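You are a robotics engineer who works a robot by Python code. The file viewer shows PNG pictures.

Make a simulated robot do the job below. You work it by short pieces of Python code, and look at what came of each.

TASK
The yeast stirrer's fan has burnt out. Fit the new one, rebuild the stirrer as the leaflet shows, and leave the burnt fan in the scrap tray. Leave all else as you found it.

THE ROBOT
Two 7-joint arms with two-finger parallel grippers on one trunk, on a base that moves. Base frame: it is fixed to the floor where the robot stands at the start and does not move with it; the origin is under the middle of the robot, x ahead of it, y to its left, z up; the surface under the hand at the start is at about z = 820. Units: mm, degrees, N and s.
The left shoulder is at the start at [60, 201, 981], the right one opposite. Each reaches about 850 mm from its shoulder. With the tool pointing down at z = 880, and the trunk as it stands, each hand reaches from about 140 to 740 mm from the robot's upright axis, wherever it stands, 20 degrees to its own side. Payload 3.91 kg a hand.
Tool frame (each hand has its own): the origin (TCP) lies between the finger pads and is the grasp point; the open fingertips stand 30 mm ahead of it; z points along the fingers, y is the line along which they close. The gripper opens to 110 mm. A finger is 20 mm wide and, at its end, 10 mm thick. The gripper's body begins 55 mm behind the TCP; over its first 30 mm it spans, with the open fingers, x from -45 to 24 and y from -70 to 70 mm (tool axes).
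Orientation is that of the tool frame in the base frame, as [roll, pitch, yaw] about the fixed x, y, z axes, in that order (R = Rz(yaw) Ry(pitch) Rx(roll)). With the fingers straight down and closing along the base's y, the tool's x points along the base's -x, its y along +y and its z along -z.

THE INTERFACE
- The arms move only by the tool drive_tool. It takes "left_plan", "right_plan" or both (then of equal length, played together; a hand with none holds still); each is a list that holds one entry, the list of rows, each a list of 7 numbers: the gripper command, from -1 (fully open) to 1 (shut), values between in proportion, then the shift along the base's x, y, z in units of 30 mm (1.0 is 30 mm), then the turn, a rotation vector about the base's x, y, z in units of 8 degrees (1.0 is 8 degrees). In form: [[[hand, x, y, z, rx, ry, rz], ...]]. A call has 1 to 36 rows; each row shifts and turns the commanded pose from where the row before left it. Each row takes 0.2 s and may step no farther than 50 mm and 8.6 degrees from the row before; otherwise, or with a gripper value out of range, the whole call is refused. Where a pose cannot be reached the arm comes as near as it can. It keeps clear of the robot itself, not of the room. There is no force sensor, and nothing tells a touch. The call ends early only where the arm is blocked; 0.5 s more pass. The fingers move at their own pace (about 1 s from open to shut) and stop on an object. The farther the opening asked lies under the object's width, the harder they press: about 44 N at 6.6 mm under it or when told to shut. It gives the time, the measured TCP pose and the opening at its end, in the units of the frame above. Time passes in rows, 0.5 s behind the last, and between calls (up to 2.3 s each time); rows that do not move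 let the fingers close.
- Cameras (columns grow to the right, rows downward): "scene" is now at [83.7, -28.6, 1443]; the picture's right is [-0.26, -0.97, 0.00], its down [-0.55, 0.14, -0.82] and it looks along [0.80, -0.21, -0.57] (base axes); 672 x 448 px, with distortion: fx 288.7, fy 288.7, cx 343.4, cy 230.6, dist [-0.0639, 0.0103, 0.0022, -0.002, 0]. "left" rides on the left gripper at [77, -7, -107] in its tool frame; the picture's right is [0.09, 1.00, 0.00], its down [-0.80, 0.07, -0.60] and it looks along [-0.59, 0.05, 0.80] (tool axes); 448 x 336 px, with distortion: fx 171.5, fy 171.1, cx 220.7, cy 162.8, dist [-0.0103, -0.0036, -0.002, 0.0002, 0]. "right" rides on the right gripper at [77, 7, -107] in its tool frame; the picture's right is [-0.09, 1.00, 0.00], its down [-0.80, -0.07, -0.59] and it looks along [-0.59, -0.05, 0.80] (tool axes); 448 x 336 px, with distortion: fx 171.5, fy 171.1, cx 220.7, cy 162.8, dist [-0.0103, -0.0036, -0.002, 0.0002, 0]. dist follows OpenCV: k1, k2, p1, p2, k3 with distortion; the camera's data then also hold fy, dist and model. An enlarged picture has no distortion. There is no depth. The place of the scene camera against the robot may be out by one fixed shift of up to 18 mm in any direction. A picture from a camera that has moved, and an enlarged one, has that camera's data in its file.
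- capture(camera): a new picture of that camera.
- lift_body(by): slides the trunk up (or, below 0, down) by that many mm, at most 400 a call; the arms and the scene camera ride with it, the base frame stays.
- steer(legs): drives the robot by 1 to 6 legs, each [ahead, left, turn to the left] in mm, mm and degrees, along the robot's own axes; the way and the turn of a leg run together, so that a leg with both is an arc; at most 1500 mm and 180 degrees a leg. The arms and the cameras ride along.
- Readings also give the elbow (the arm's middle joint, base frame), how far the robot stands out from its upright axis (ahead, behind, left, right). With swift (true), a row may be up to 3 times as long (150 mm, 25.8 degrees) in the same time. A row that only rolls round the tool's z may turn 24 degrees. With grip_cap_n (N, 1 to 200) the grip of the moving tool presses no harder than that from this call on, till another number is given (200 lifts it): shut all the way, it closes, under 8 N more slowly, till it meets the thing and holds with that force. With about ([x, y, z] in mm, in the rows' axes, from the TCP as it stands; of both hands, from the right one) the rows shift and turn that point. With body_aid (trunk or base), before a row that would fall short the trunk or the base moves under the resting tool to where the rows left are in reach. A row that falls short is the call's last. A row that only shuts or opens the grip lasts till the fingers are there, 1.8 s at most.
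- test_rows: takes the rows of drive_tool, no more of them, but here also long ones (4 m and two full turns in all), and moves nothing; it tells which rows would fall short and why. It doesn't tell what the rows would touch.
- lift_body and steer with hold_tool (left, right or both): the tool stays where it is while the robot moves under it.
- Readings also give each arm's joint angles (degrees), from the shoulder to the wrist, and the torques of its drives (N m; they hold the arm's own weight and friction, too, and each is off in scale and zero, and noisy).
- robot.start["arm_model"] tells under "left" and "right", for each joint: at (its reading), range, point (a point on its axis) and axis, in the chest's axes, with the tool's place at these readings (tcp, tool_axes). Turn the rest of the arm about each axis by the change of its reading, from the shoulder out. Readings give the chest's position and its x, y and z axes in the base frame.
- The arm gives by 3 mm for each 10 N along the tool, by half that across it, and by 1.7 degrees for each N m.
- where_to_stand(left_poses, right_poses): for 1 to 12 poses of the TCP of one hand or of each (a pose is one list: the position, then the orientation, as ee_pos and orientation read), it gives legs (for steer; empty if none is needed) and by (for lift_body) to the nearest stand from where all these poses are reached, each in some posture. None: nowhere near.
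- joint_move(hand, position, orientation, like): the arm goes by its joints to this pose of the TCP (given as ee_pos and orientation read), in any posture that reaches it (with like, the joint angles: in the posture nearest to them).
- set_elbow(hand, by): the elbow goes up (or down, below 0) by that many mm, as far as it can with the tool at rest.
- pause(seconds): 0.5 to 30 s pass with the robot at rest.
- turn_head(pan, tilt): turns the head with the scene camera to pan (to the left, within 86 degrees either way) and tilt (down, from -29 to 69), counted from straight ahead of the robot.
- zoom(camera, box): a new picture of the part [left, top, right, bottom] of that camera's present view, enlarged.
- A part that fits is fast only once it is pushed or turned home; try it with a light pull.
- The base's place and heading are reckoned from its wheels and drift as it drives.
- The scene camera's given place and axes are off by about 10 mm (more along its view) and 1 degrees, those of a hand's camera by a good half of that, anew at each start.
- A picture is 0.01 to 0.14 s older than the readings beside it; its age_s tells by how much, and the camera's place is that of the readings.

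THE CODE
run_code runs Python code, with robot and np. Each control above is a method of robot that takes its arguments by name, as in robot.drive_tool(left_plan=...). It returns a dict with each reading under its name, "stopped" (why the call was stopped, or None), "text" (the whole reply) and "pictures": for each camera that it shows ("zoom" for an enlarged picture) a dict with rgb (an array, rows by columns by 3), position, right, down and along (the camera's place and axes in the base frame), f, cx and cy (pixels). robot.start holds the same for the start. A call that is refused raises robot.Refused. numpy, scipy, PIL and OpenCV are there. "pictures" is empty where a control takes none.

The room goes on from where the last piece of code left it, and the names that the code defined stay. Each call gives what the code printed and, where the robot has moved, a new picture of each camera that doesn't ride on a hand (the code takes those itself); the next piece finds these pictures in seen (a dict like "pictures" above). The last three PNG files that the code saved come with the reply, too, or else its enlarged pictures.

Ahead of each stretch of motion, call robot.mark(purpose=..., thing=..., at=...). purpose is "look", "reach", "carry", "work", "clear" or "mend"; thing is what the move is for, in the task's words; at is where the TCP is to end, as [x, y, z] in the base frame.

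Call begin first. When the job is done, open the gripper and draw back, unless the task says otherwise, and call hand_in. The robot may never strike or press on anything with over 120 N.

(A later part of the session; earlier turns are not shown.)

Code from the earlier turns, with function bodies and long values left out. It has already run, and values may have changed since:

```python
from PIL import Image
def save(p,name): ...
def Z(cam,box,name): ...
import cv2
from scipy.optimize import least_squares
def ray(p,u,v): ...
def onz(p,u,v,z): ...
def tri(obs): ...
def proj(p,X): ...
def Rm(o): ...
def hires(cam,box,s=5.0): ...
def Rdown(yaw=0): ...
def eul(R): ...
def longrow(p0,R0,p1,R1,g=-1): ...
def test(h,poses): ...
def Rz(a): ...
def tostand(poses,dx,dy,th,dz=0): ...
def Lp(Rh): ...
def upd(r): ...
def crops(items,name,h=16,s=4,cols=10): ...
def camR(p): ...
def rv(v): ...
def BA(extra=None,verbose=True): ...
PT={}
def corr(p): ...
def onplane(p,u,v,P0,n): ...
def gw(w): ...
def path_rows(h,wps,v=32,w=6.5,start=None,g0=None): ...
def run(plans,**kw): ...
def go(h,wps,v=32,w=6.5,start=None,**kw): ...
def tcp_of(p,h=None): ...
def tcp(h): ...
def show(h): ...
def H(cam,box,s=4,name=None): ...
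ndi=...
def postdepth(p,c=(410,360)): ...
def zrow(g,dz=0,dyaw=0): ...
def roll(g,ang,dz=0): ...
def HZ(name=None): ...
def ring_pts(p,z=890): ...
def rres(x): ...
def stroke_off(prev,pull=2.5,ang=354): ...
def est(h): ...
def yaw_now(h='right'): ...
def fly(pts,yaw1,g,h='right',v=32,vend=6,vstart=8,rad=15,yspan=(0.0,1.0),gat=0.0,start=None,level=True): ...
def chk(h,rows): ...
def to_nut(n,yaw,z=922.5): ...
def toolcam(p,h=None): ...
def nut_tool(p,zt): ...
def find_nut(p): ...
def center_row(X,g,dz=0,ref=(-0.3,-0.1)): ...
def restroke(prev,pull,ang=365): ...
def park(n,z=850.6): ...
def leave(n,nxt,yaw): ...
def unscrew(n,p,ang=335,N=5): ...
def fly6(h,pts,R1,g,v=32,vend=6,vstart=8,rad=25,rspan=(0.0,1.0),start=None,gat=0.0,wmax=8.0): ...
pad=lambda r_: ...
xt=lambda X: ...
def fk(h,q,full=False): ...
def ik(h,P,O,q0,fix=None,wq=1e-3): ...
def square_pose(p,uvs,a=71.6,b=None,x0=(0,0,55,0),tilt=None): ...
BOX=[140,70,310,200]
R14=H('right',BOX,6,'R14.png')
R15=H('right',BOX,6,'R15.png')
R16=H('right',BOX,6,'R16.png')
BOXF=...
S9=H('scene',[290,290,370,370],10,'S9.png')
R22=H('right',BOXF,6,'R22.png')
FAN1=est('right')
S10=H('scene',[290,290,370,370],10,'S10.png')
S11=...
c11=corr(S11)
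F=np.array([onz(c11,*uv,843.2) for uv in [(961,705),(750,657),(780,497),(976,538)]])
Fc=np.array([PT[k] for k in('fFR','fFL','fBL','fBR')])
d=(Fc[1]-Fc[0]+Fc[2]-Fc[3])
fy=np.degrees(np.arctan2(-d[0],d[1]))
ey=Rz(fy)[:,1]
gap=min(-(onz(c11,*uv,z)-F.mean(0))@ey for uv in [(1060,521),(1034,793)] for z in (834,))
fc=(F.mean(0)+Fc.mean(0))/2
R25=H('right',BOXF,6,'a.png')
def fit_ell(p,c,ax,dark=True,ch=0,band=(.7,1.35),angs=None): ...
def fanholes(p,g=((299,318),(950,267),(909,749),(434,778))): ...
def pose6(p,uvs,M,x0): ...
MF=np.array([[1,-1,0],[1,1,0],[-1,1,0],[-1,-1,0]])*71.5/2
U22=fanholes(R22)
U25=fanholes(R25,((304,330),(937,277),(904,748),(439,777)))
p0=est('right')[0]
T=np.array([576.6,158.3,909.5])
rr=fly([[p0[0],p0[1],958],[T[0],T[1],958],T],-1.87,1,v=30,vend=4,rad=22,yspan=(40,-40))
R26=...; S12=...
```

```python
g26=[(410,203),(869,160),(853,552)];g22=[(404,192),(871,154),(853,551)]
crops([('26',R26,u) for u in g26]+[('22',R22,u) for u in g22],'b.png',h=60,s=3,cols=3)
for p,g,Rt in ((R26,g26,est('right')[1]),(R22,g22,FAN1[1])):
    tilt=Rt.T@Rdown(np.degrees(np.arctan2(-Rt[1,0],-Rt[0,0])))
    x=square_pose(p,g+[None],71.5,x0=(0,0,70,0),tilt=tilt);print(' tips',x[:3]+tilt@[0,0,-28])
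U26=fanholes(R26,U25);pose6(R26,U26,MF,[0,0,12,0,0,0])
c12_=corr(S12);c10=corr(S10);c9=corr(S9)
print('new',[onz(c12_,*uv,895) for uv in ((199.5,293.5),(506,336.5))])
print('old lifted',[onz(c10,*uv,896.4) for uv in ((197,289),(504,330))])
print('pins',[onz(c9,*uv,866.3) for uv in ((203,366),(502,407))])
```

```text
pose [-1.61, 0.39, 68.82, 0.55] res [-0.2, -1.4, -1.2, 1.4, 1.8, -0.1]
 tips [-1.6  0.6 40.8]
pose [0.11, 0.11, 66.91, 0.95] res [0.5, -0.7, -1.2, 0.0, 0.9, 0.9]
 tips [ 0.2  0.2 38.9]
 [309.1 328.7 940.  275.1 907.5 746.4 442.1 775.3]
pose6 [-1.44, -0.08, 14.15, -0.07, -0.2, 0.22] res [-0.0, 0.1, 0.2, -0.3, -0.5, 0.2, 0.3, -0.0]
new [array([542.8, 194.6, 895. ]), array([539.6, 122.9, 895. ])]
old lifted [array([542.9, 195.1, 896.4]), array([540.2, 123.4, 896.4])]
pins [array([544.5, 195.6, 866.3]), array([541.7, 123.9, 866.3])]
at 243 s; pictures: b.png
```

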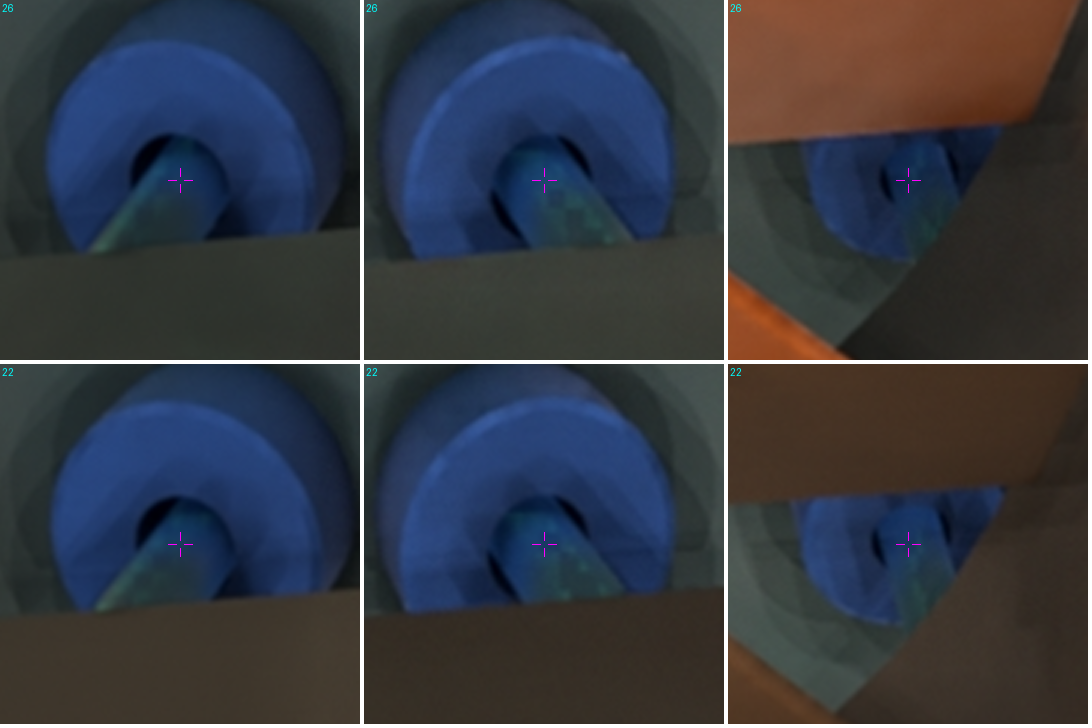

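```python
Rt=est('right')[1];tilt=Rt.T@Rdown(np.degrees(np.arctan2(-Rt[1,0],-Rt[0,0])))
x=square_pose(R26,[(410,203.7),(869,161.3),(856.5,552),None],71.5,x0=(0,0,70,0),tilt=tilt);tips=x[:3]+tilt@[0,0,-28];print(tips)
robot.mark(purpose='work',thing='new fan',at=[576.3,158,878])
z0=est('right')[0][2]
r=run({'right':[[1,0.25/30,0.8/30,0,0,0,-0.25/8],zrow(1,-2.5),zrow(1,-2.5),zrow(1,-3)]})
R27=H('right',BOXF,6,'a.png');U27=fanholes(R27,U25);pose6(R27,U27,MF,[0,0,12,0,0,0]);print(z0,est('right')[0][2])
S13=H('scene',[290,290,370,370],10,'s.png')
```

```text
pose [-1.67, 0.6, 68.53, 0.33] res [0.2, -0.3, -0.4, 0.0, 0.3, 0.3]
[-1.7  0.8 40.5]
right cam-tcp [577.3 158.8 902.8] [179.7, 0.13, 177.98] | read [576.0, 158.5, 902.3] w 79.9 q [8.3, 45.8, 36.9, 81.0, -46.2, 74.4, 63.6] tau [-6.11, -15.24, 4.62, -5.3, -0.06, -0.17, 0.11] stopped None
 [308.6 329.7 941.3 276.1 907.2 746.7 442.2 775.3]
pose6 [-1.44, -0.05, 13.97, -0.03, 0.07, 0.26] res [-0.0, 0.0, 0.1, -0.1, -0.2, 0.1, 0.2, 0.0]
908.9898293088816 902.5694707600267
at 244 s; pictures: scene, a.png, s.png
```

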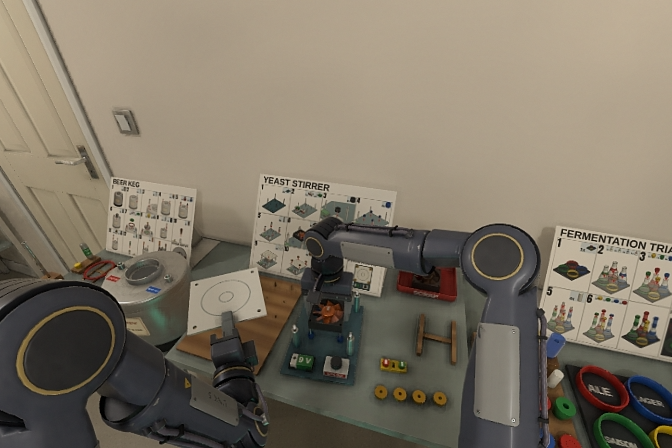

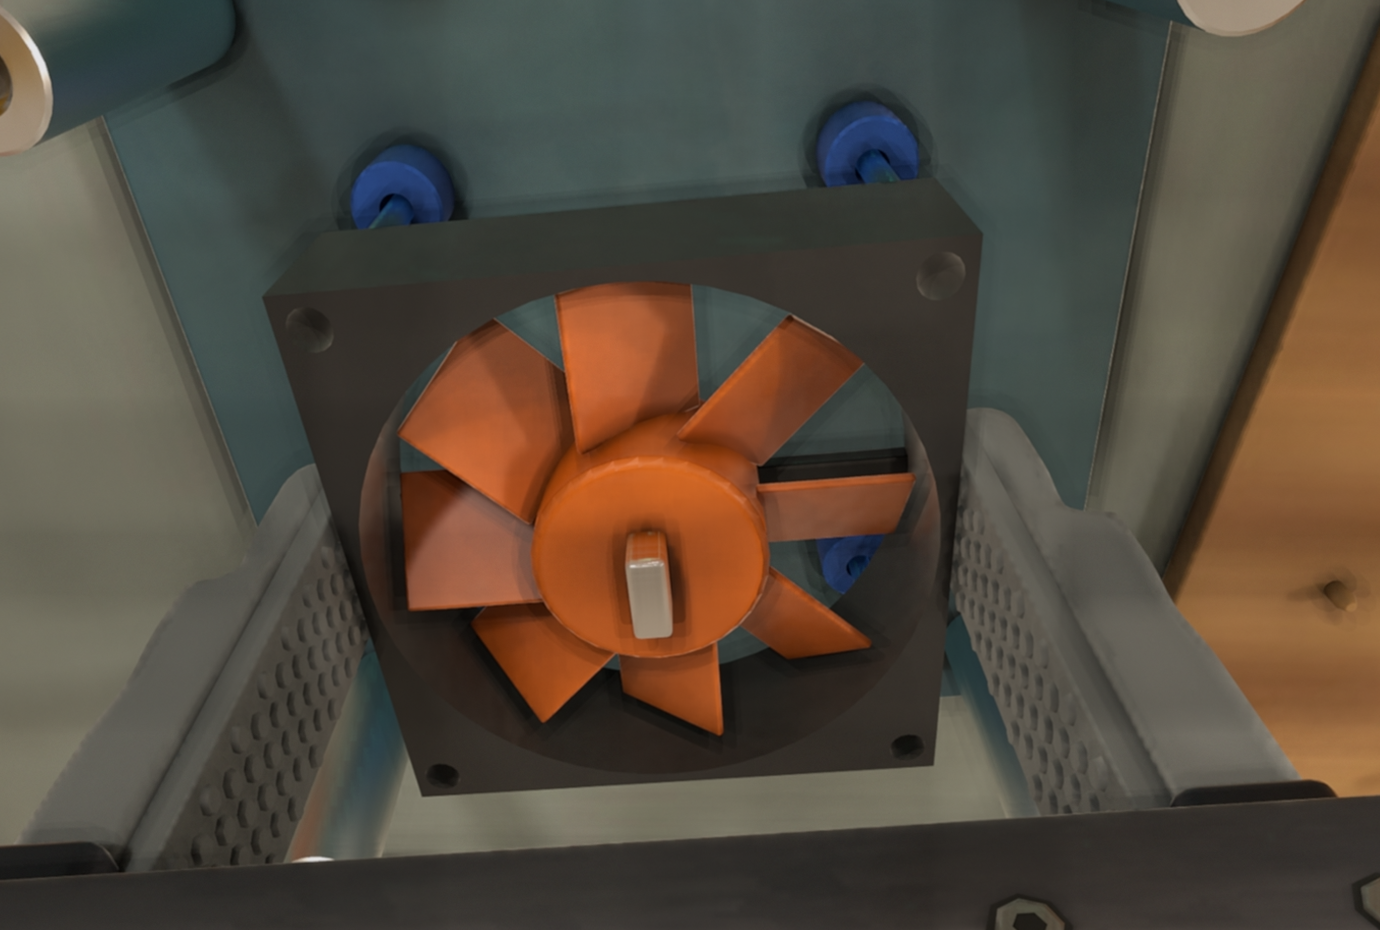

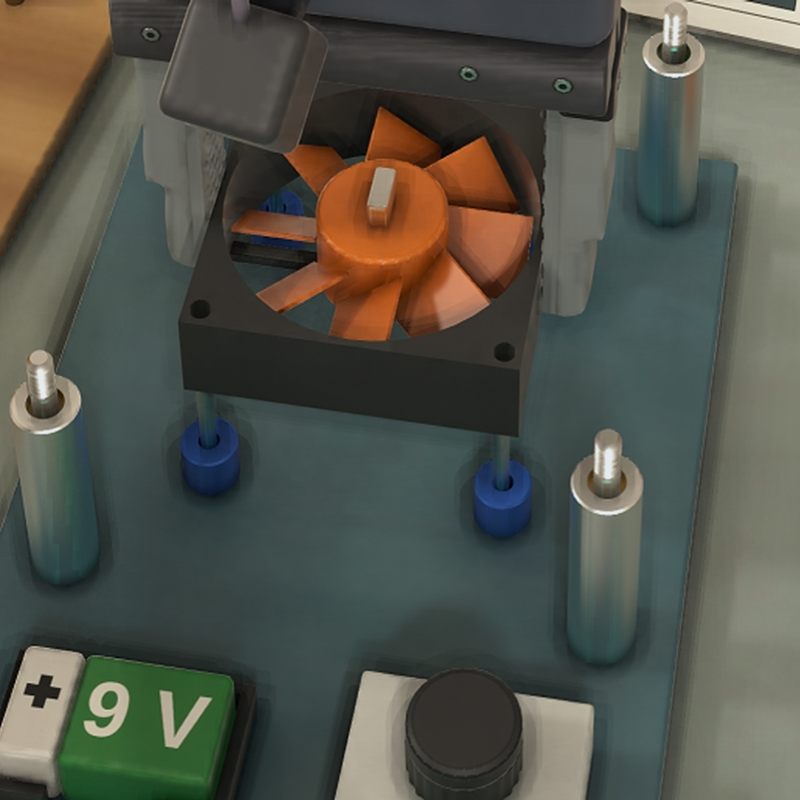

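```python
x=square_pose(R27,[(397,211),(874,165),(860,568),None],71.5,x0=(0,0,62,0));rem=x[2]-39;print(rem)
rem=float(np.clip(rem,21,25))+2.5
r=run({'right':[zrow(1,-rem*k) for k in (.17,.22,.22,.17,.12,.1)]})
R28=H('right',BOXF,6,'a.png');U28=fanholes(R28,U25)
S14=H('scene',[290,290,370,370],10,'s.png')
Image.fromarray(np.hstack([S9['rgb'],S14['rgb']])).save('s.png')
```

```text
pose [-0.79, 0.22, 61.72, 0.14] res [0.1, -0.9, -1.0, 0.7, 1.2, 0.3]
22.716362350855988
right cam-tcp [576.2 159.  878.8] [-179.97, -0.24, 177.96] | read [577.4, 159.2, 878.7] w 79.9 q [9.3, 48.4, 36.9, 81.8, -48.4, 72.6, 64.8] tau [-4.98, -12.36, 4.16, -3.33, 0.16, -1.27, 0.12] stopped None
 [300.8 327.7 942.7 277.1 906.  744.4 440.1 771.3]
at 246 s; pictures: scene, a.png, s.png
```

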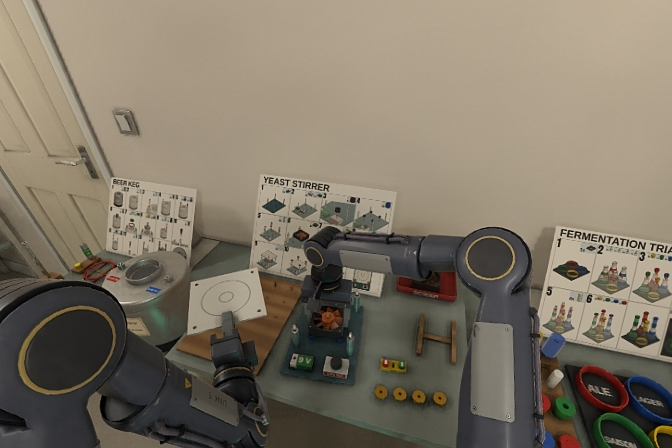

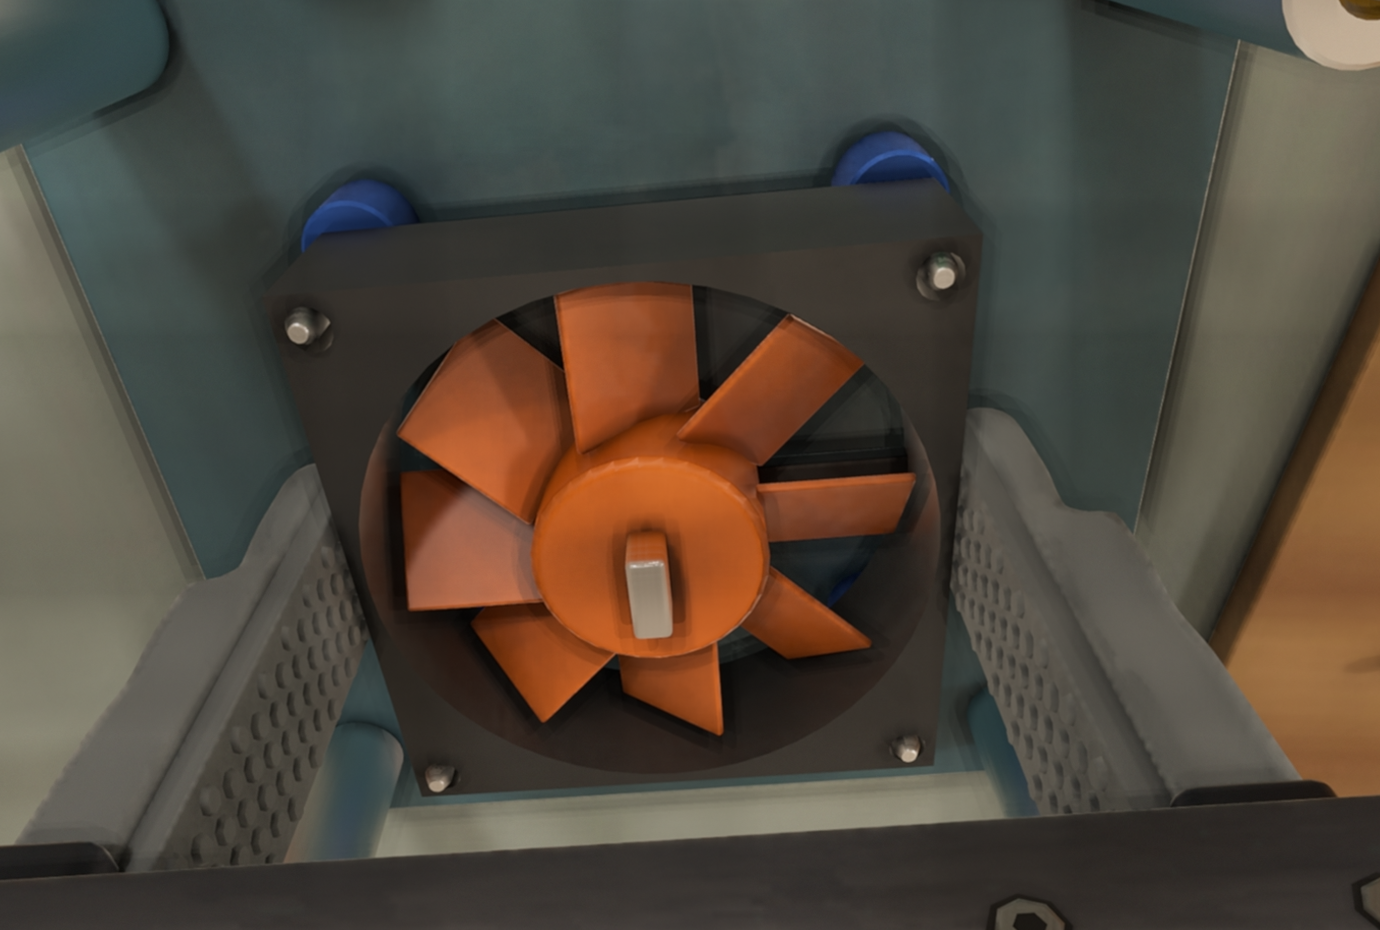

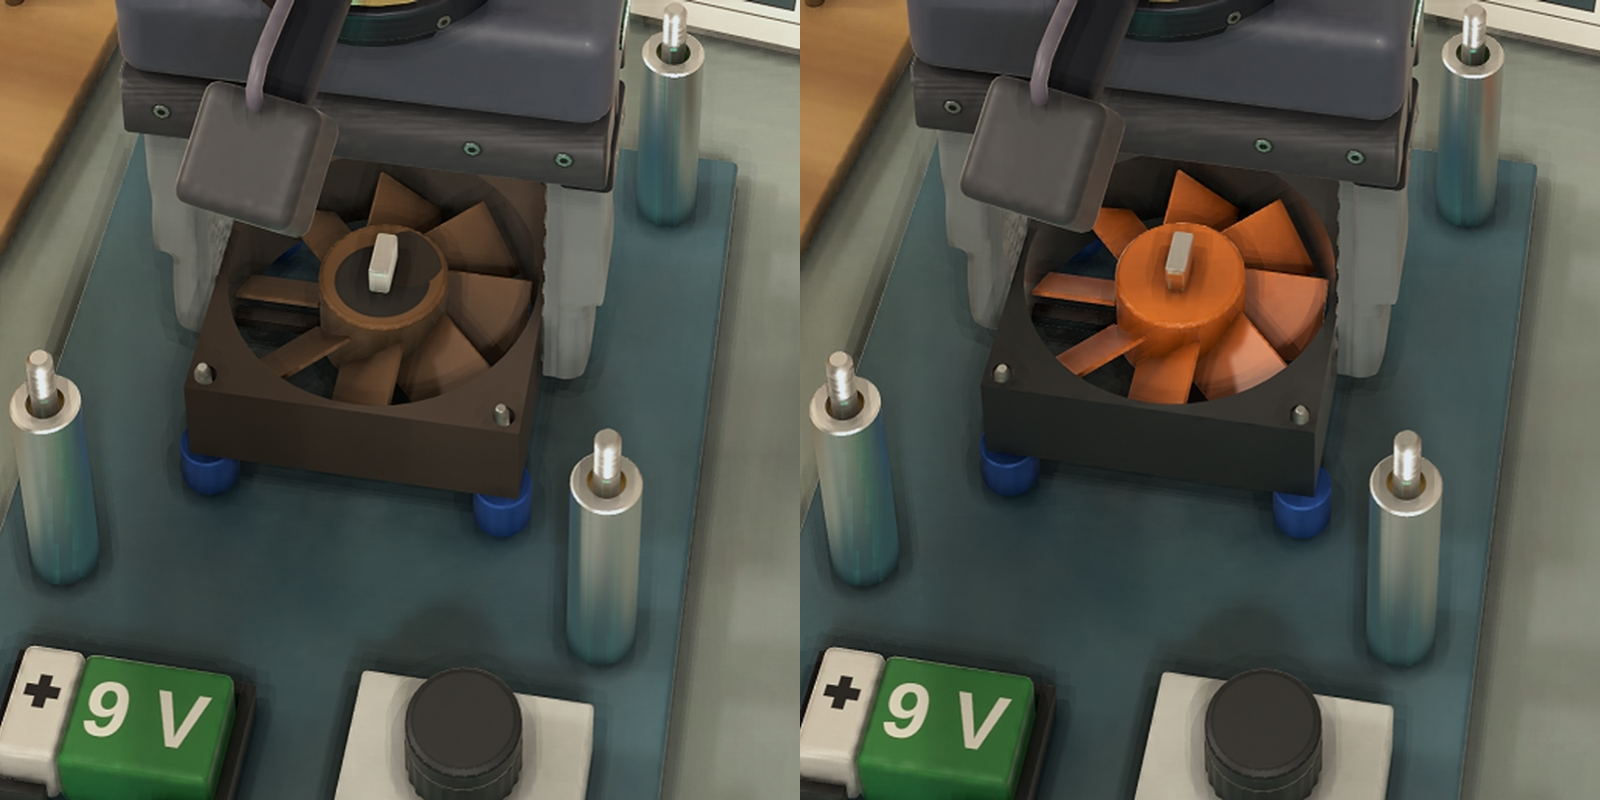

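```python
r=run({'right':[zrow(1,-2),zrow(1,0),zrow(1,3.5),zrow(gw(94))]})
R29=H('right',BOXF,6,'R29.png')
robot.mark(purpose='reach',thing='magnet holder',at=[490,-4,850.5])
p0=est('right')[0];T=np.array([490.3,-4.0,850.6])
rr=fly([[p0[0],p0[1],952],[530,60,950],[T[0],T[1],895],T],-1.9,gw(69),gat=60,rad=18,vend=4)
if chk('right',rr):
    r=run({'right':rr})
    R30=H('right',BOX,6,'a.png')
    S15=H('scene',[290,290,370,370],10,'s.png')
```

```text
right cam-tcp [578.5 158.8 877.8] [-179.94, -0.28, 177.94] | read [576.3, 158.7, 877.4] w 94.2 q [9.3, 48.4, 36.8, 81.9, -48.4, 72.4, 64.8] tau [-5.74, -15.9, 5.27, -4.23, 0.08, -0.09, 0.07] stopped None
14 rows: every row is in reach
right cam-tcp [489.8  -5.6 850.8] [179.6, -0.19, 178.13] | read [491.2, -4.3, 849.8] w 69.2 q [33.3, 25.4, 37.9, 116.6, -45.4, 53.6, 56.9] tau [-3.15, -11.45, 3.84, -4.02, 0.09, -0.08, 0.05] stopped None
at 251 s; pictures: scene, R29.png, a.png, s.png
```

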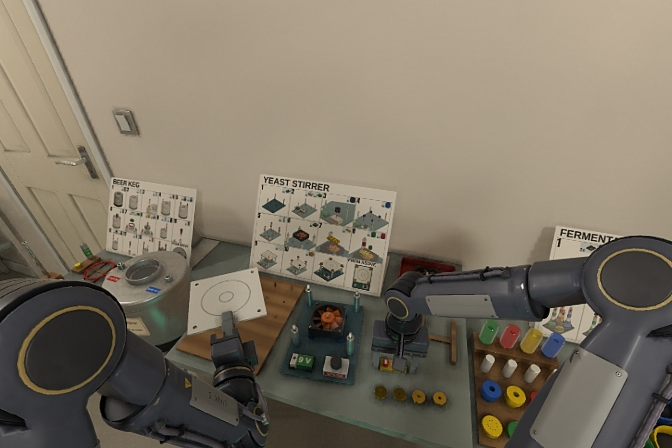

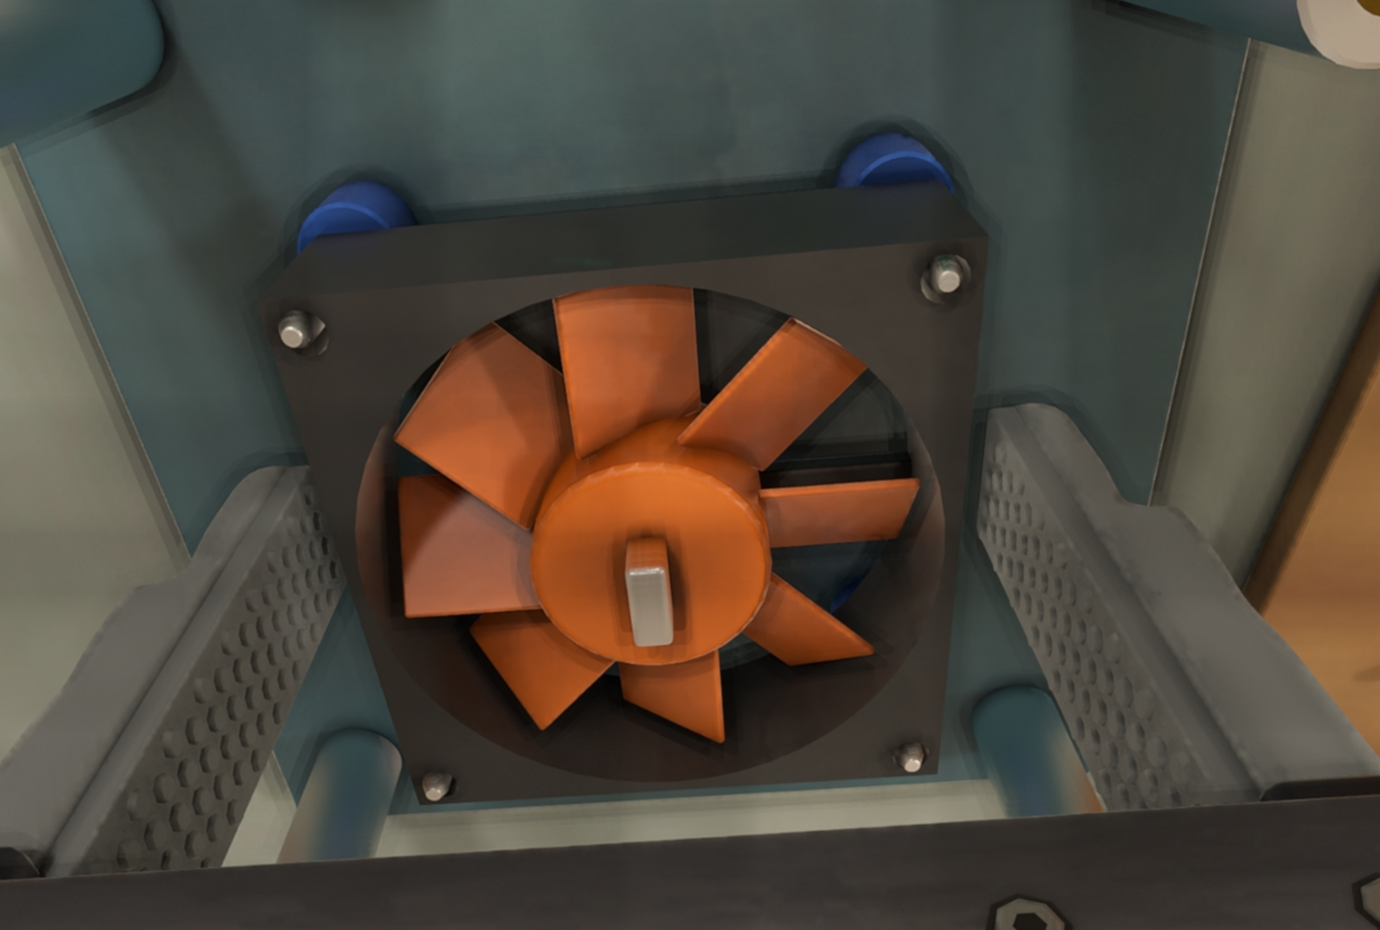

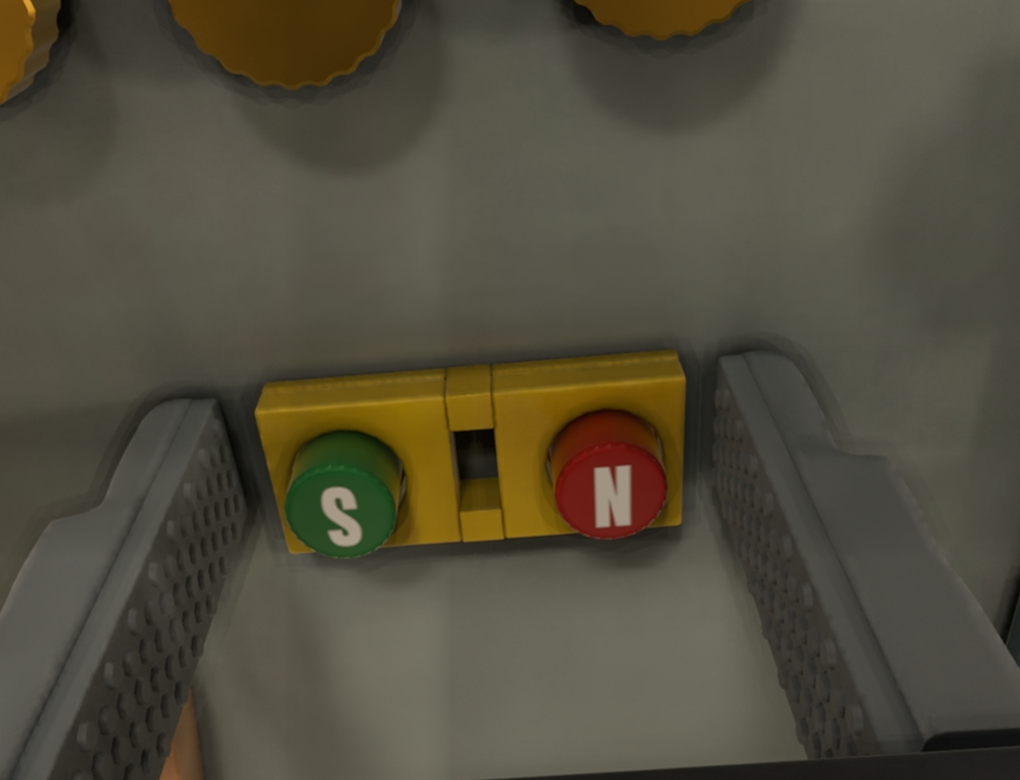

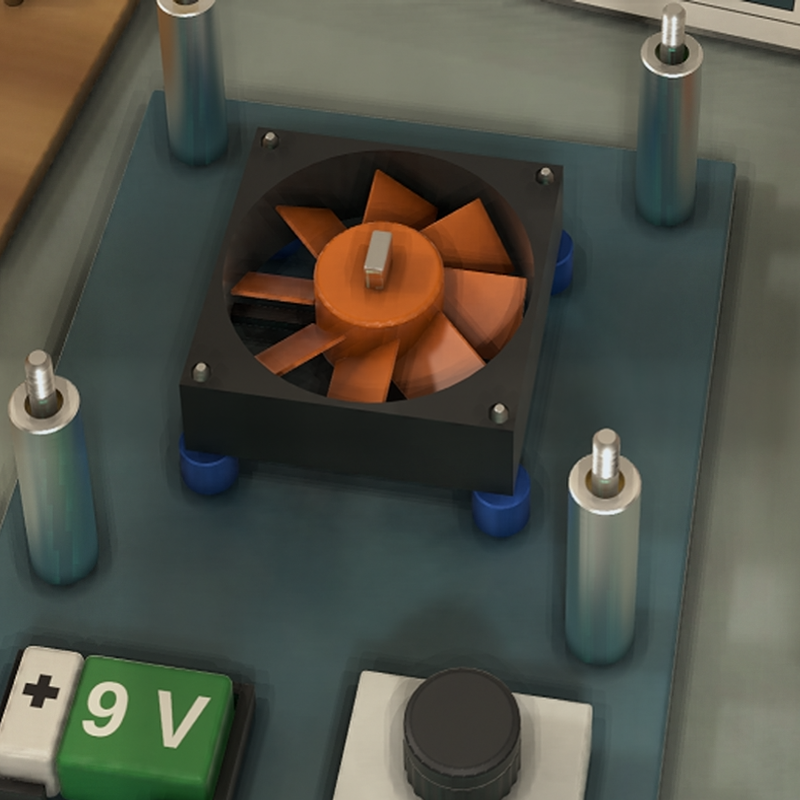

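```python
robot.mark(purpose='carry',thing='magnet holder',at=[576.7,158.6,897])
r=run({'right':[zrow(1)]},grip_cap_n=30)
p0=est('right')[0];T=np.array([576.7,158.6,907.5])
rr=fly([[p0[0],p0[1],895],[525,55,952],[T[0],T[1],952],T],-1.9,1,v=26,vstart=5,rad=20,vend=4)
if chk('right',rr):
    r=run({'right':rr})
    R31=H('right',BOX,6,'a.png')
    S16=H('scene',[300,295,356,340],12,'s.png')
```

```text
right cam-tcp [488.6  -3.8 851.5] [-179.88, -0.48, 178.16] | read [490.0, -4.2, 851.1] w 57.4 q [32.8, 25.6, 37.8, 116.3, -45.5, 54.3, 57.2] tau [-3.53, -11.2, 3.74, -4.03, 0.05, -0.16, 0.05] stopped None
14 rows: every row is in reach
right cam-tcp [577.  158.9 906.7] [-179.78, -0.38, 178.15] | read [577.2, 158.3, 907.1] w 57.4 q [8.4, 46.2, 37.8, 79.9, -46.4, 76.2, 63.4] tau [-5.87, -15.93, 5.05, -4.62, 0.09, -0.2, 0.09] stopped None
at 255 s; pictures: scene, a.png, s.png
```

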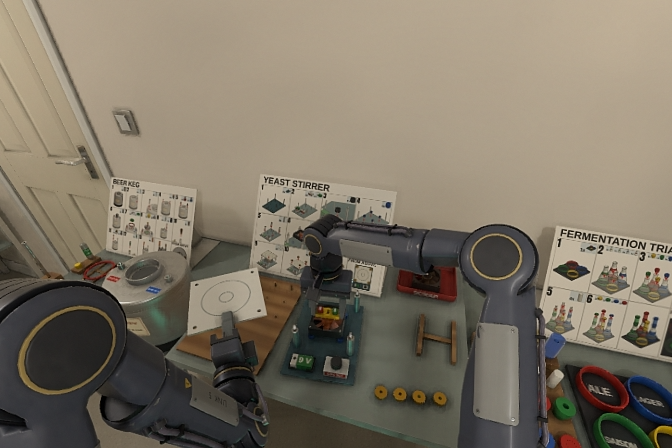

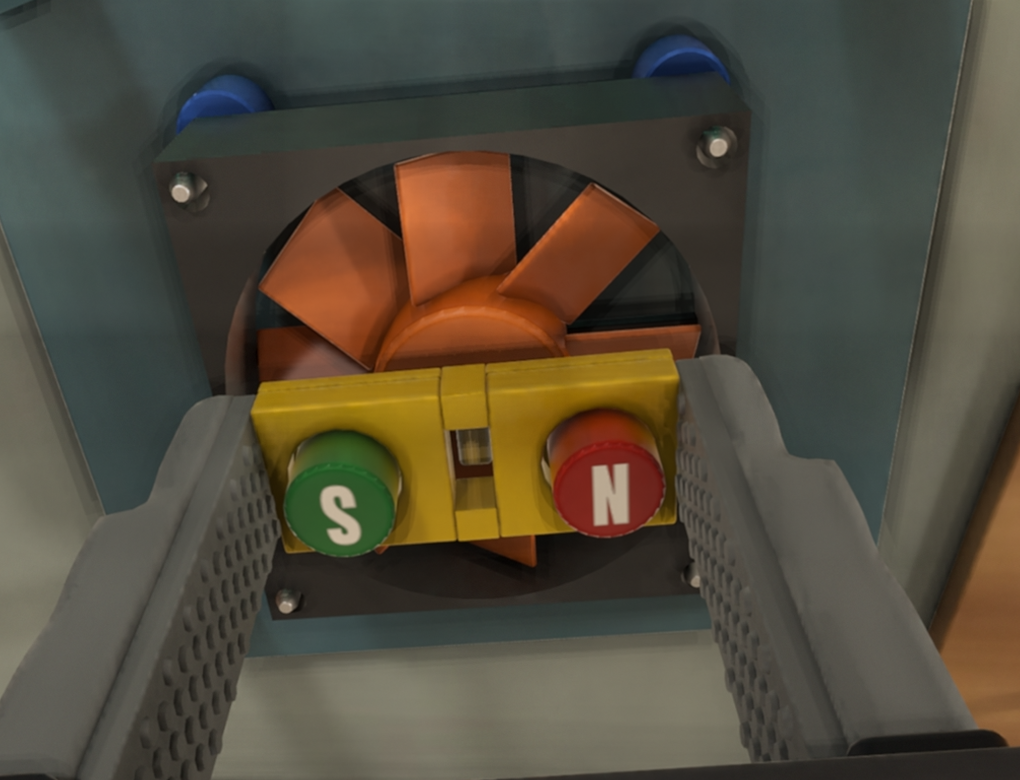

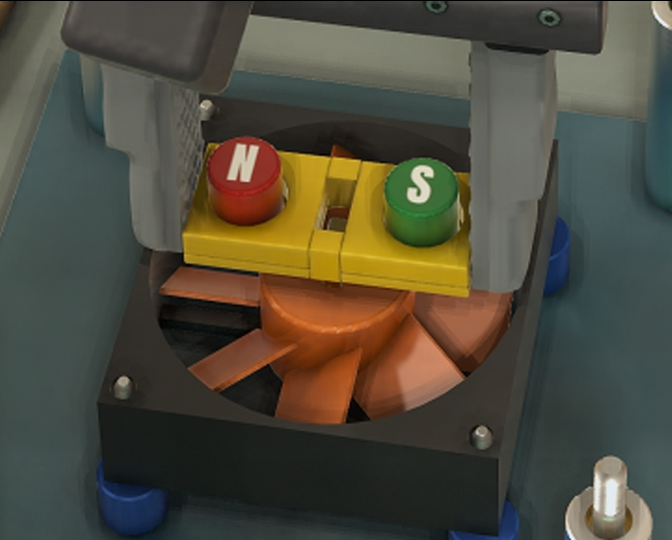

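```python
gF=[(156,162),(752,111),None,(272,619)];gH=[(252,413),(679,374),(676,524),(286,553)]
g15F=[(133,184),(767,126),None,(264,655)];g15H=[(251,408),(679,370),(676,521),(286,549)]
def enh(p,k=2.2):
    q=dict(p);q['rgb']=np.clip(p['rgb'].astype(float)*k,0,255).astype(np.uint8);return q
crops([('31',enh(R31),u) for u in gF if u]+[('31',R31,u) for u in gH]+[('15',enh(R15),u) for u in g15F if u]+[('15',R15,u) for u in g15H],'b.png',h=20,s=4,cols=7)
crops([('31',R31,(472,465)),('16',R16,(472,465)),('15',R15,(472,465))],'a.png',h=60,s=4,cols=3)
Rt=est('right')[1];tilt=Rt.T@Rdown(np.degrees(np.arctan2(-Rt[1,0],-Rt[0,0])))
f31=square_pose(R31,gF,80,x0=(0,0,43,0),tilt=tilt);h31=square_pose(R31,gH,58,24,x0=(0,0,24,0))
f15=square_pose(R15,g15F,80,x0=(0,0,33,0));h15=square_pose(R15,g15H,58,24,x0=(0,0,24,0))
p31=square_pose(R31,[(181,193),(718,148),None,(286,606)],71.5,x0=(0,0,40,0),tilt=tilt)
```

```text
pose [-1.78, 0.32, 43.28, 0.61] res [-1.0, -0.5, 0.2, 0.8, 1.2, -0.5]
pose [-2.08, -0.04, 24.63, -0.27] res [-1.3, -1.1, -0.2, 1.2, 0.2, -0.7, 1.4, 0.5]
pose [-1.44, 0.31, 33.4, 0.25] res [-1.2, -0.1, 0.4, 0.8, 1.1, -1.0]
pose [-1.52, -0.01, 24.79, -0.14] res [-0.7, -0.7, 0.1, 1.2, 0.1, -1.1, 0.7, 0.5]
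pose [-0.91, -0.25, 40.08, 0.46] res [0.8, -0.3, -0.4, -0.4, -0.4, 0.8]
at 255 s; pictures: b.png, a.png
```

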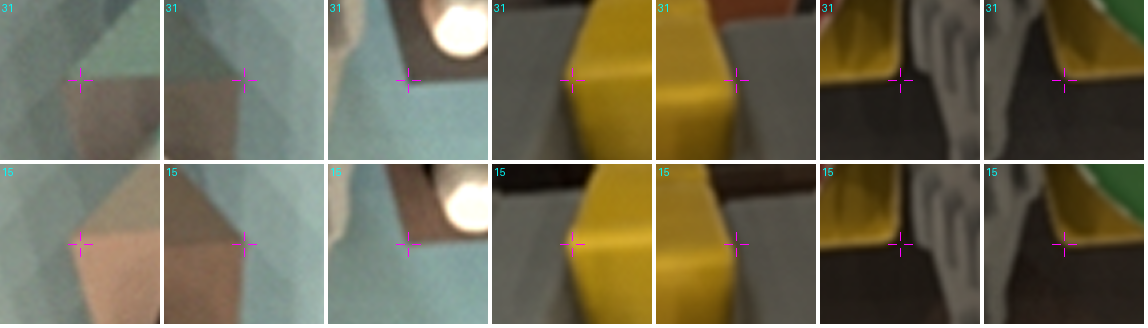

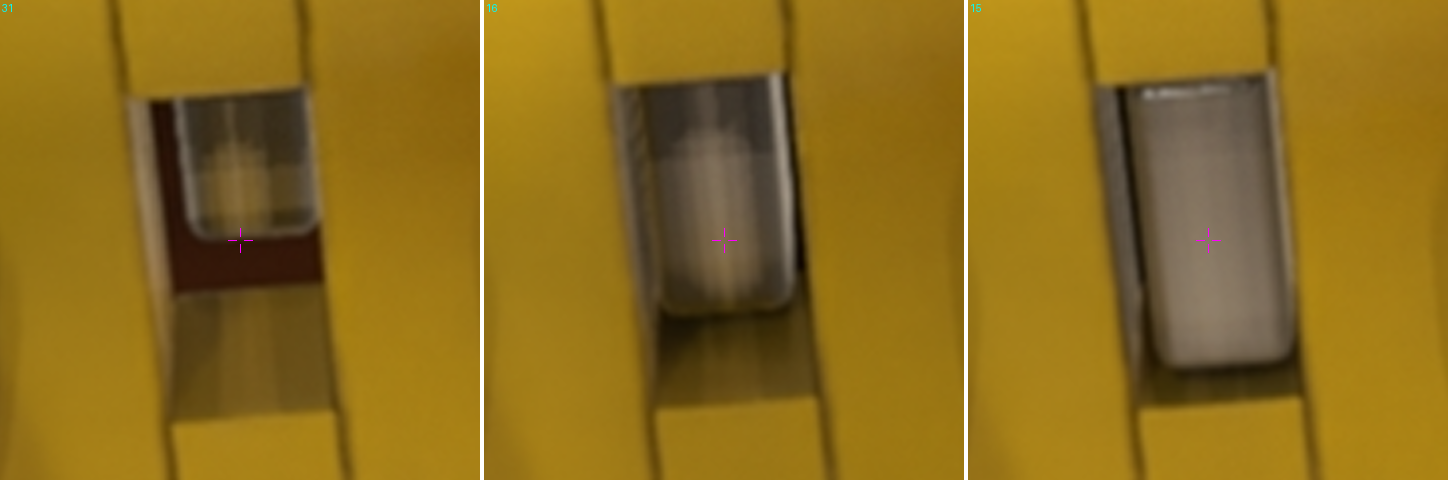

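```python
f31=square_pose(R31,[(152,161),(751.5,110),None,(272.5,620.5)],80,x0=(0,0,43,0),tilt=tilt);h31=square_pose(R31,[(250.5,411),(678.5,376.5),(675,523.5),(285.5,553)],58,24,x0=(0,0,24,0))
f15=square_pose(R15,[(131.5,182),(767,124.5),None,(264,654.5)],80,x0=(0,0,33,0));h15=square_pose(R15,[(250,407.5),(678.5,373),(675,520),(285.5,549.5)],58,24,x0=(0,0,24,0))
t31=toolcam(R31);t15=toolcam(R15)
print('31 key far edge',np.round(onz(t31,475.7,464.3,f31[2]-8),2).tolist(),'slot far',np.round(onz(t31,475.2,509,h31[2]),2).tolist(),'slot near',np.round(onz(t31,466,428.3,h31[2]),2).tolist())
print('15 key far edge',np.round(onz(t15,476.7,496.7,f15[2]-8),2).tolist(),'slot far',np.round(onz(t15,475.2,505.5,h15[2]),2).tolist(),'slot near',np.round(onz(t15,466,424.6,h15[2]),2).tolist())
print('key top centre',np.round(f31[:3]+tilt@[0,0,-8],2).tolist())
```

```text
pose [-1.48, 0.21, 42.64, 0.46] res [-0.2, 0.5, 0.3, -0.1, -0.2, -0.5]
pose [-2.09, -0.15, 24.66, 0.02] res [-0.4, -0.0, -0.1, -0.3, -0.0, 0.7, 0.6, -0.2]
pose [-1.19, 0.28, 33.27, 0.24] res [-0.9, 0.3, 0.5, 0.4, 0.5, -1.0]
pose [-1.66, -0.13, 24.91, 0.02] res [-0.1, -0.2, -0.2, -0.6, -0.1, 0.8, 0.4, 0.0]
31 key far edge [-7.26, 0.0, 34.64] slot far [-8.79, -0.14, 24.66] slot near [4.6, -0.12, 24.66]
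15 key far edge [-7.09, 0.24, 25.27] slot far [-8.35, -0.1, 24.91] slot near [5.04, -0.08, 24.91]
key top centre [-1.41, 0.18, 34.64]
at 255 s; pictures: none, as the robot has not moved
```

```python
robot.mark(purpose='work',thing='magnet holder',at=[576.5,158.8,897])
r=run({'right':[[1,-0.7/30,0.25/30,0,0,0,-0.35/8],zrow(1,-2),zrow(1,-2),zrow(1,-2)]})
R32=H('right',BOX,6,'a.png')
crops([('31',R31,(472,465)),('32',R32,(472,465)),('16',R16,(472,465))],'b.png',h=60,s=4,cols=3)
```

```text
right cam-tcp [576.8 158.6 901.7] [179.79, -0.16, 177.82] | read [576.3, 157.8, 899.6] w 57.4 q [8.7, 46.3, 37.5, 80.9, -46.6, 74.8, 64.0] tau [-5.37, -15.26, 4.92, -4.43, 0.02, -0.18, 0.09] stopped None
at 257 s; pictures: scene, a.png, b.png
```

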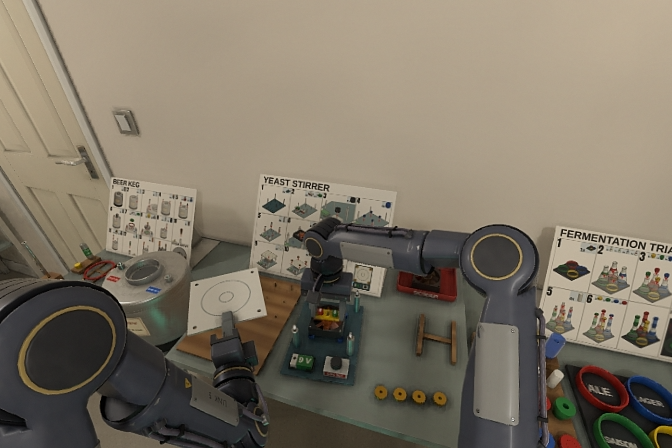

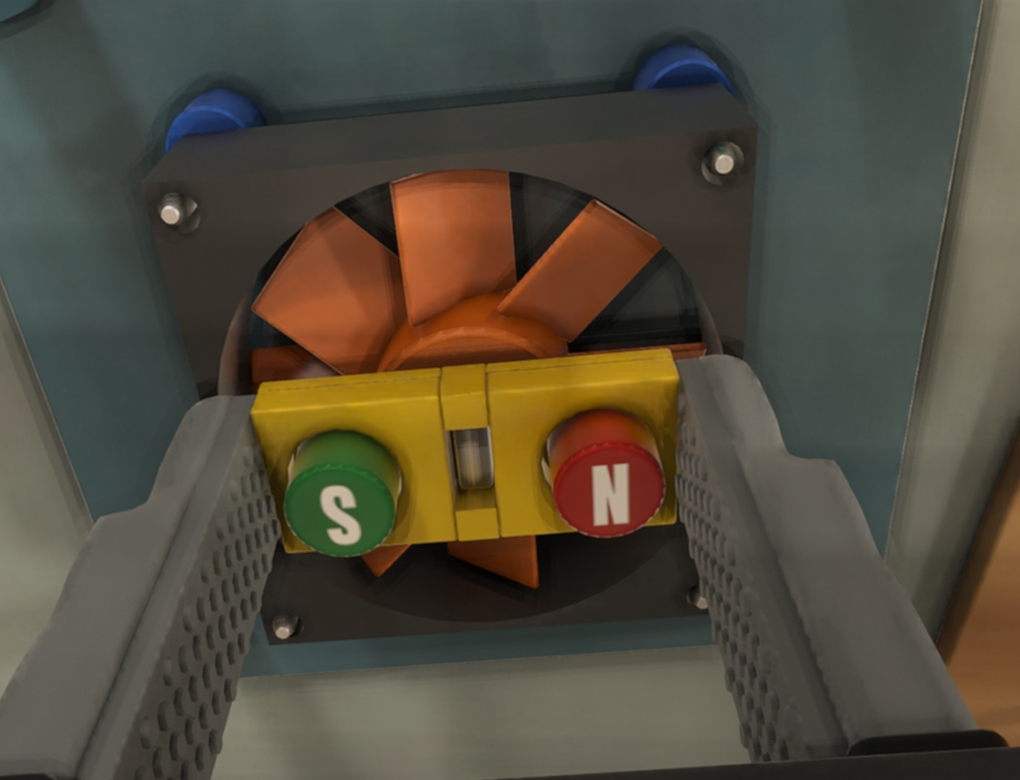

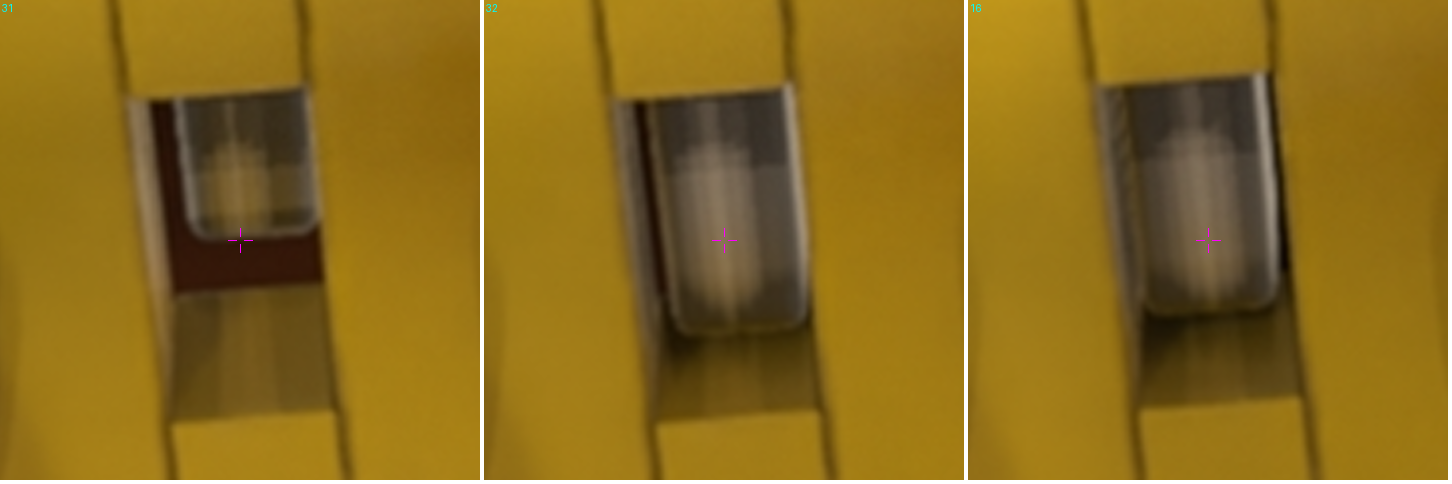

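```python
r=run({'right':[zrow(1,-2.5),zrow(1,-2.5),zrow(1,-1.8)]})
R33=H('right',BOX,6,'R33.png')
r=run({'right':[zrow(1,2.8),zrow(gw(69))]})
R34=H('right',BOX,6,'a.png')
crops([('33',R33,(472,465)),('34',R34,(472,465)),('14',R14,(472,465))],'b.png',h=60,s=4,cols=3)
```

```text
right cam-tcp [576.4 159.8 897.5] [179.69, -0.18, 177.84] | read [576.7, 158.4, 897.0] w 57.4 q [8.8, 46.6, 37.2, 81.1, -46.8, 74.2, 64.1] tau [-4.19, -12.1, 3.59, -3.72, 0.11, -0.4, 0.0] stopped None
right cam-tcp [577.4 159.3 896.2] [179.82, -0.26, 177.79] | read [577.5, 158.8, 895.9] w 69.2 q [8.8, 46.6, 37.2, 81.1, -46.7, 74.2, 64.0] tau [-5.69, -15.4, 4.74, -4.28, 0.06, -0.18, 0.1] stopped None
at 258 s; pictures: scene, R33.png, a.png, b.png
```

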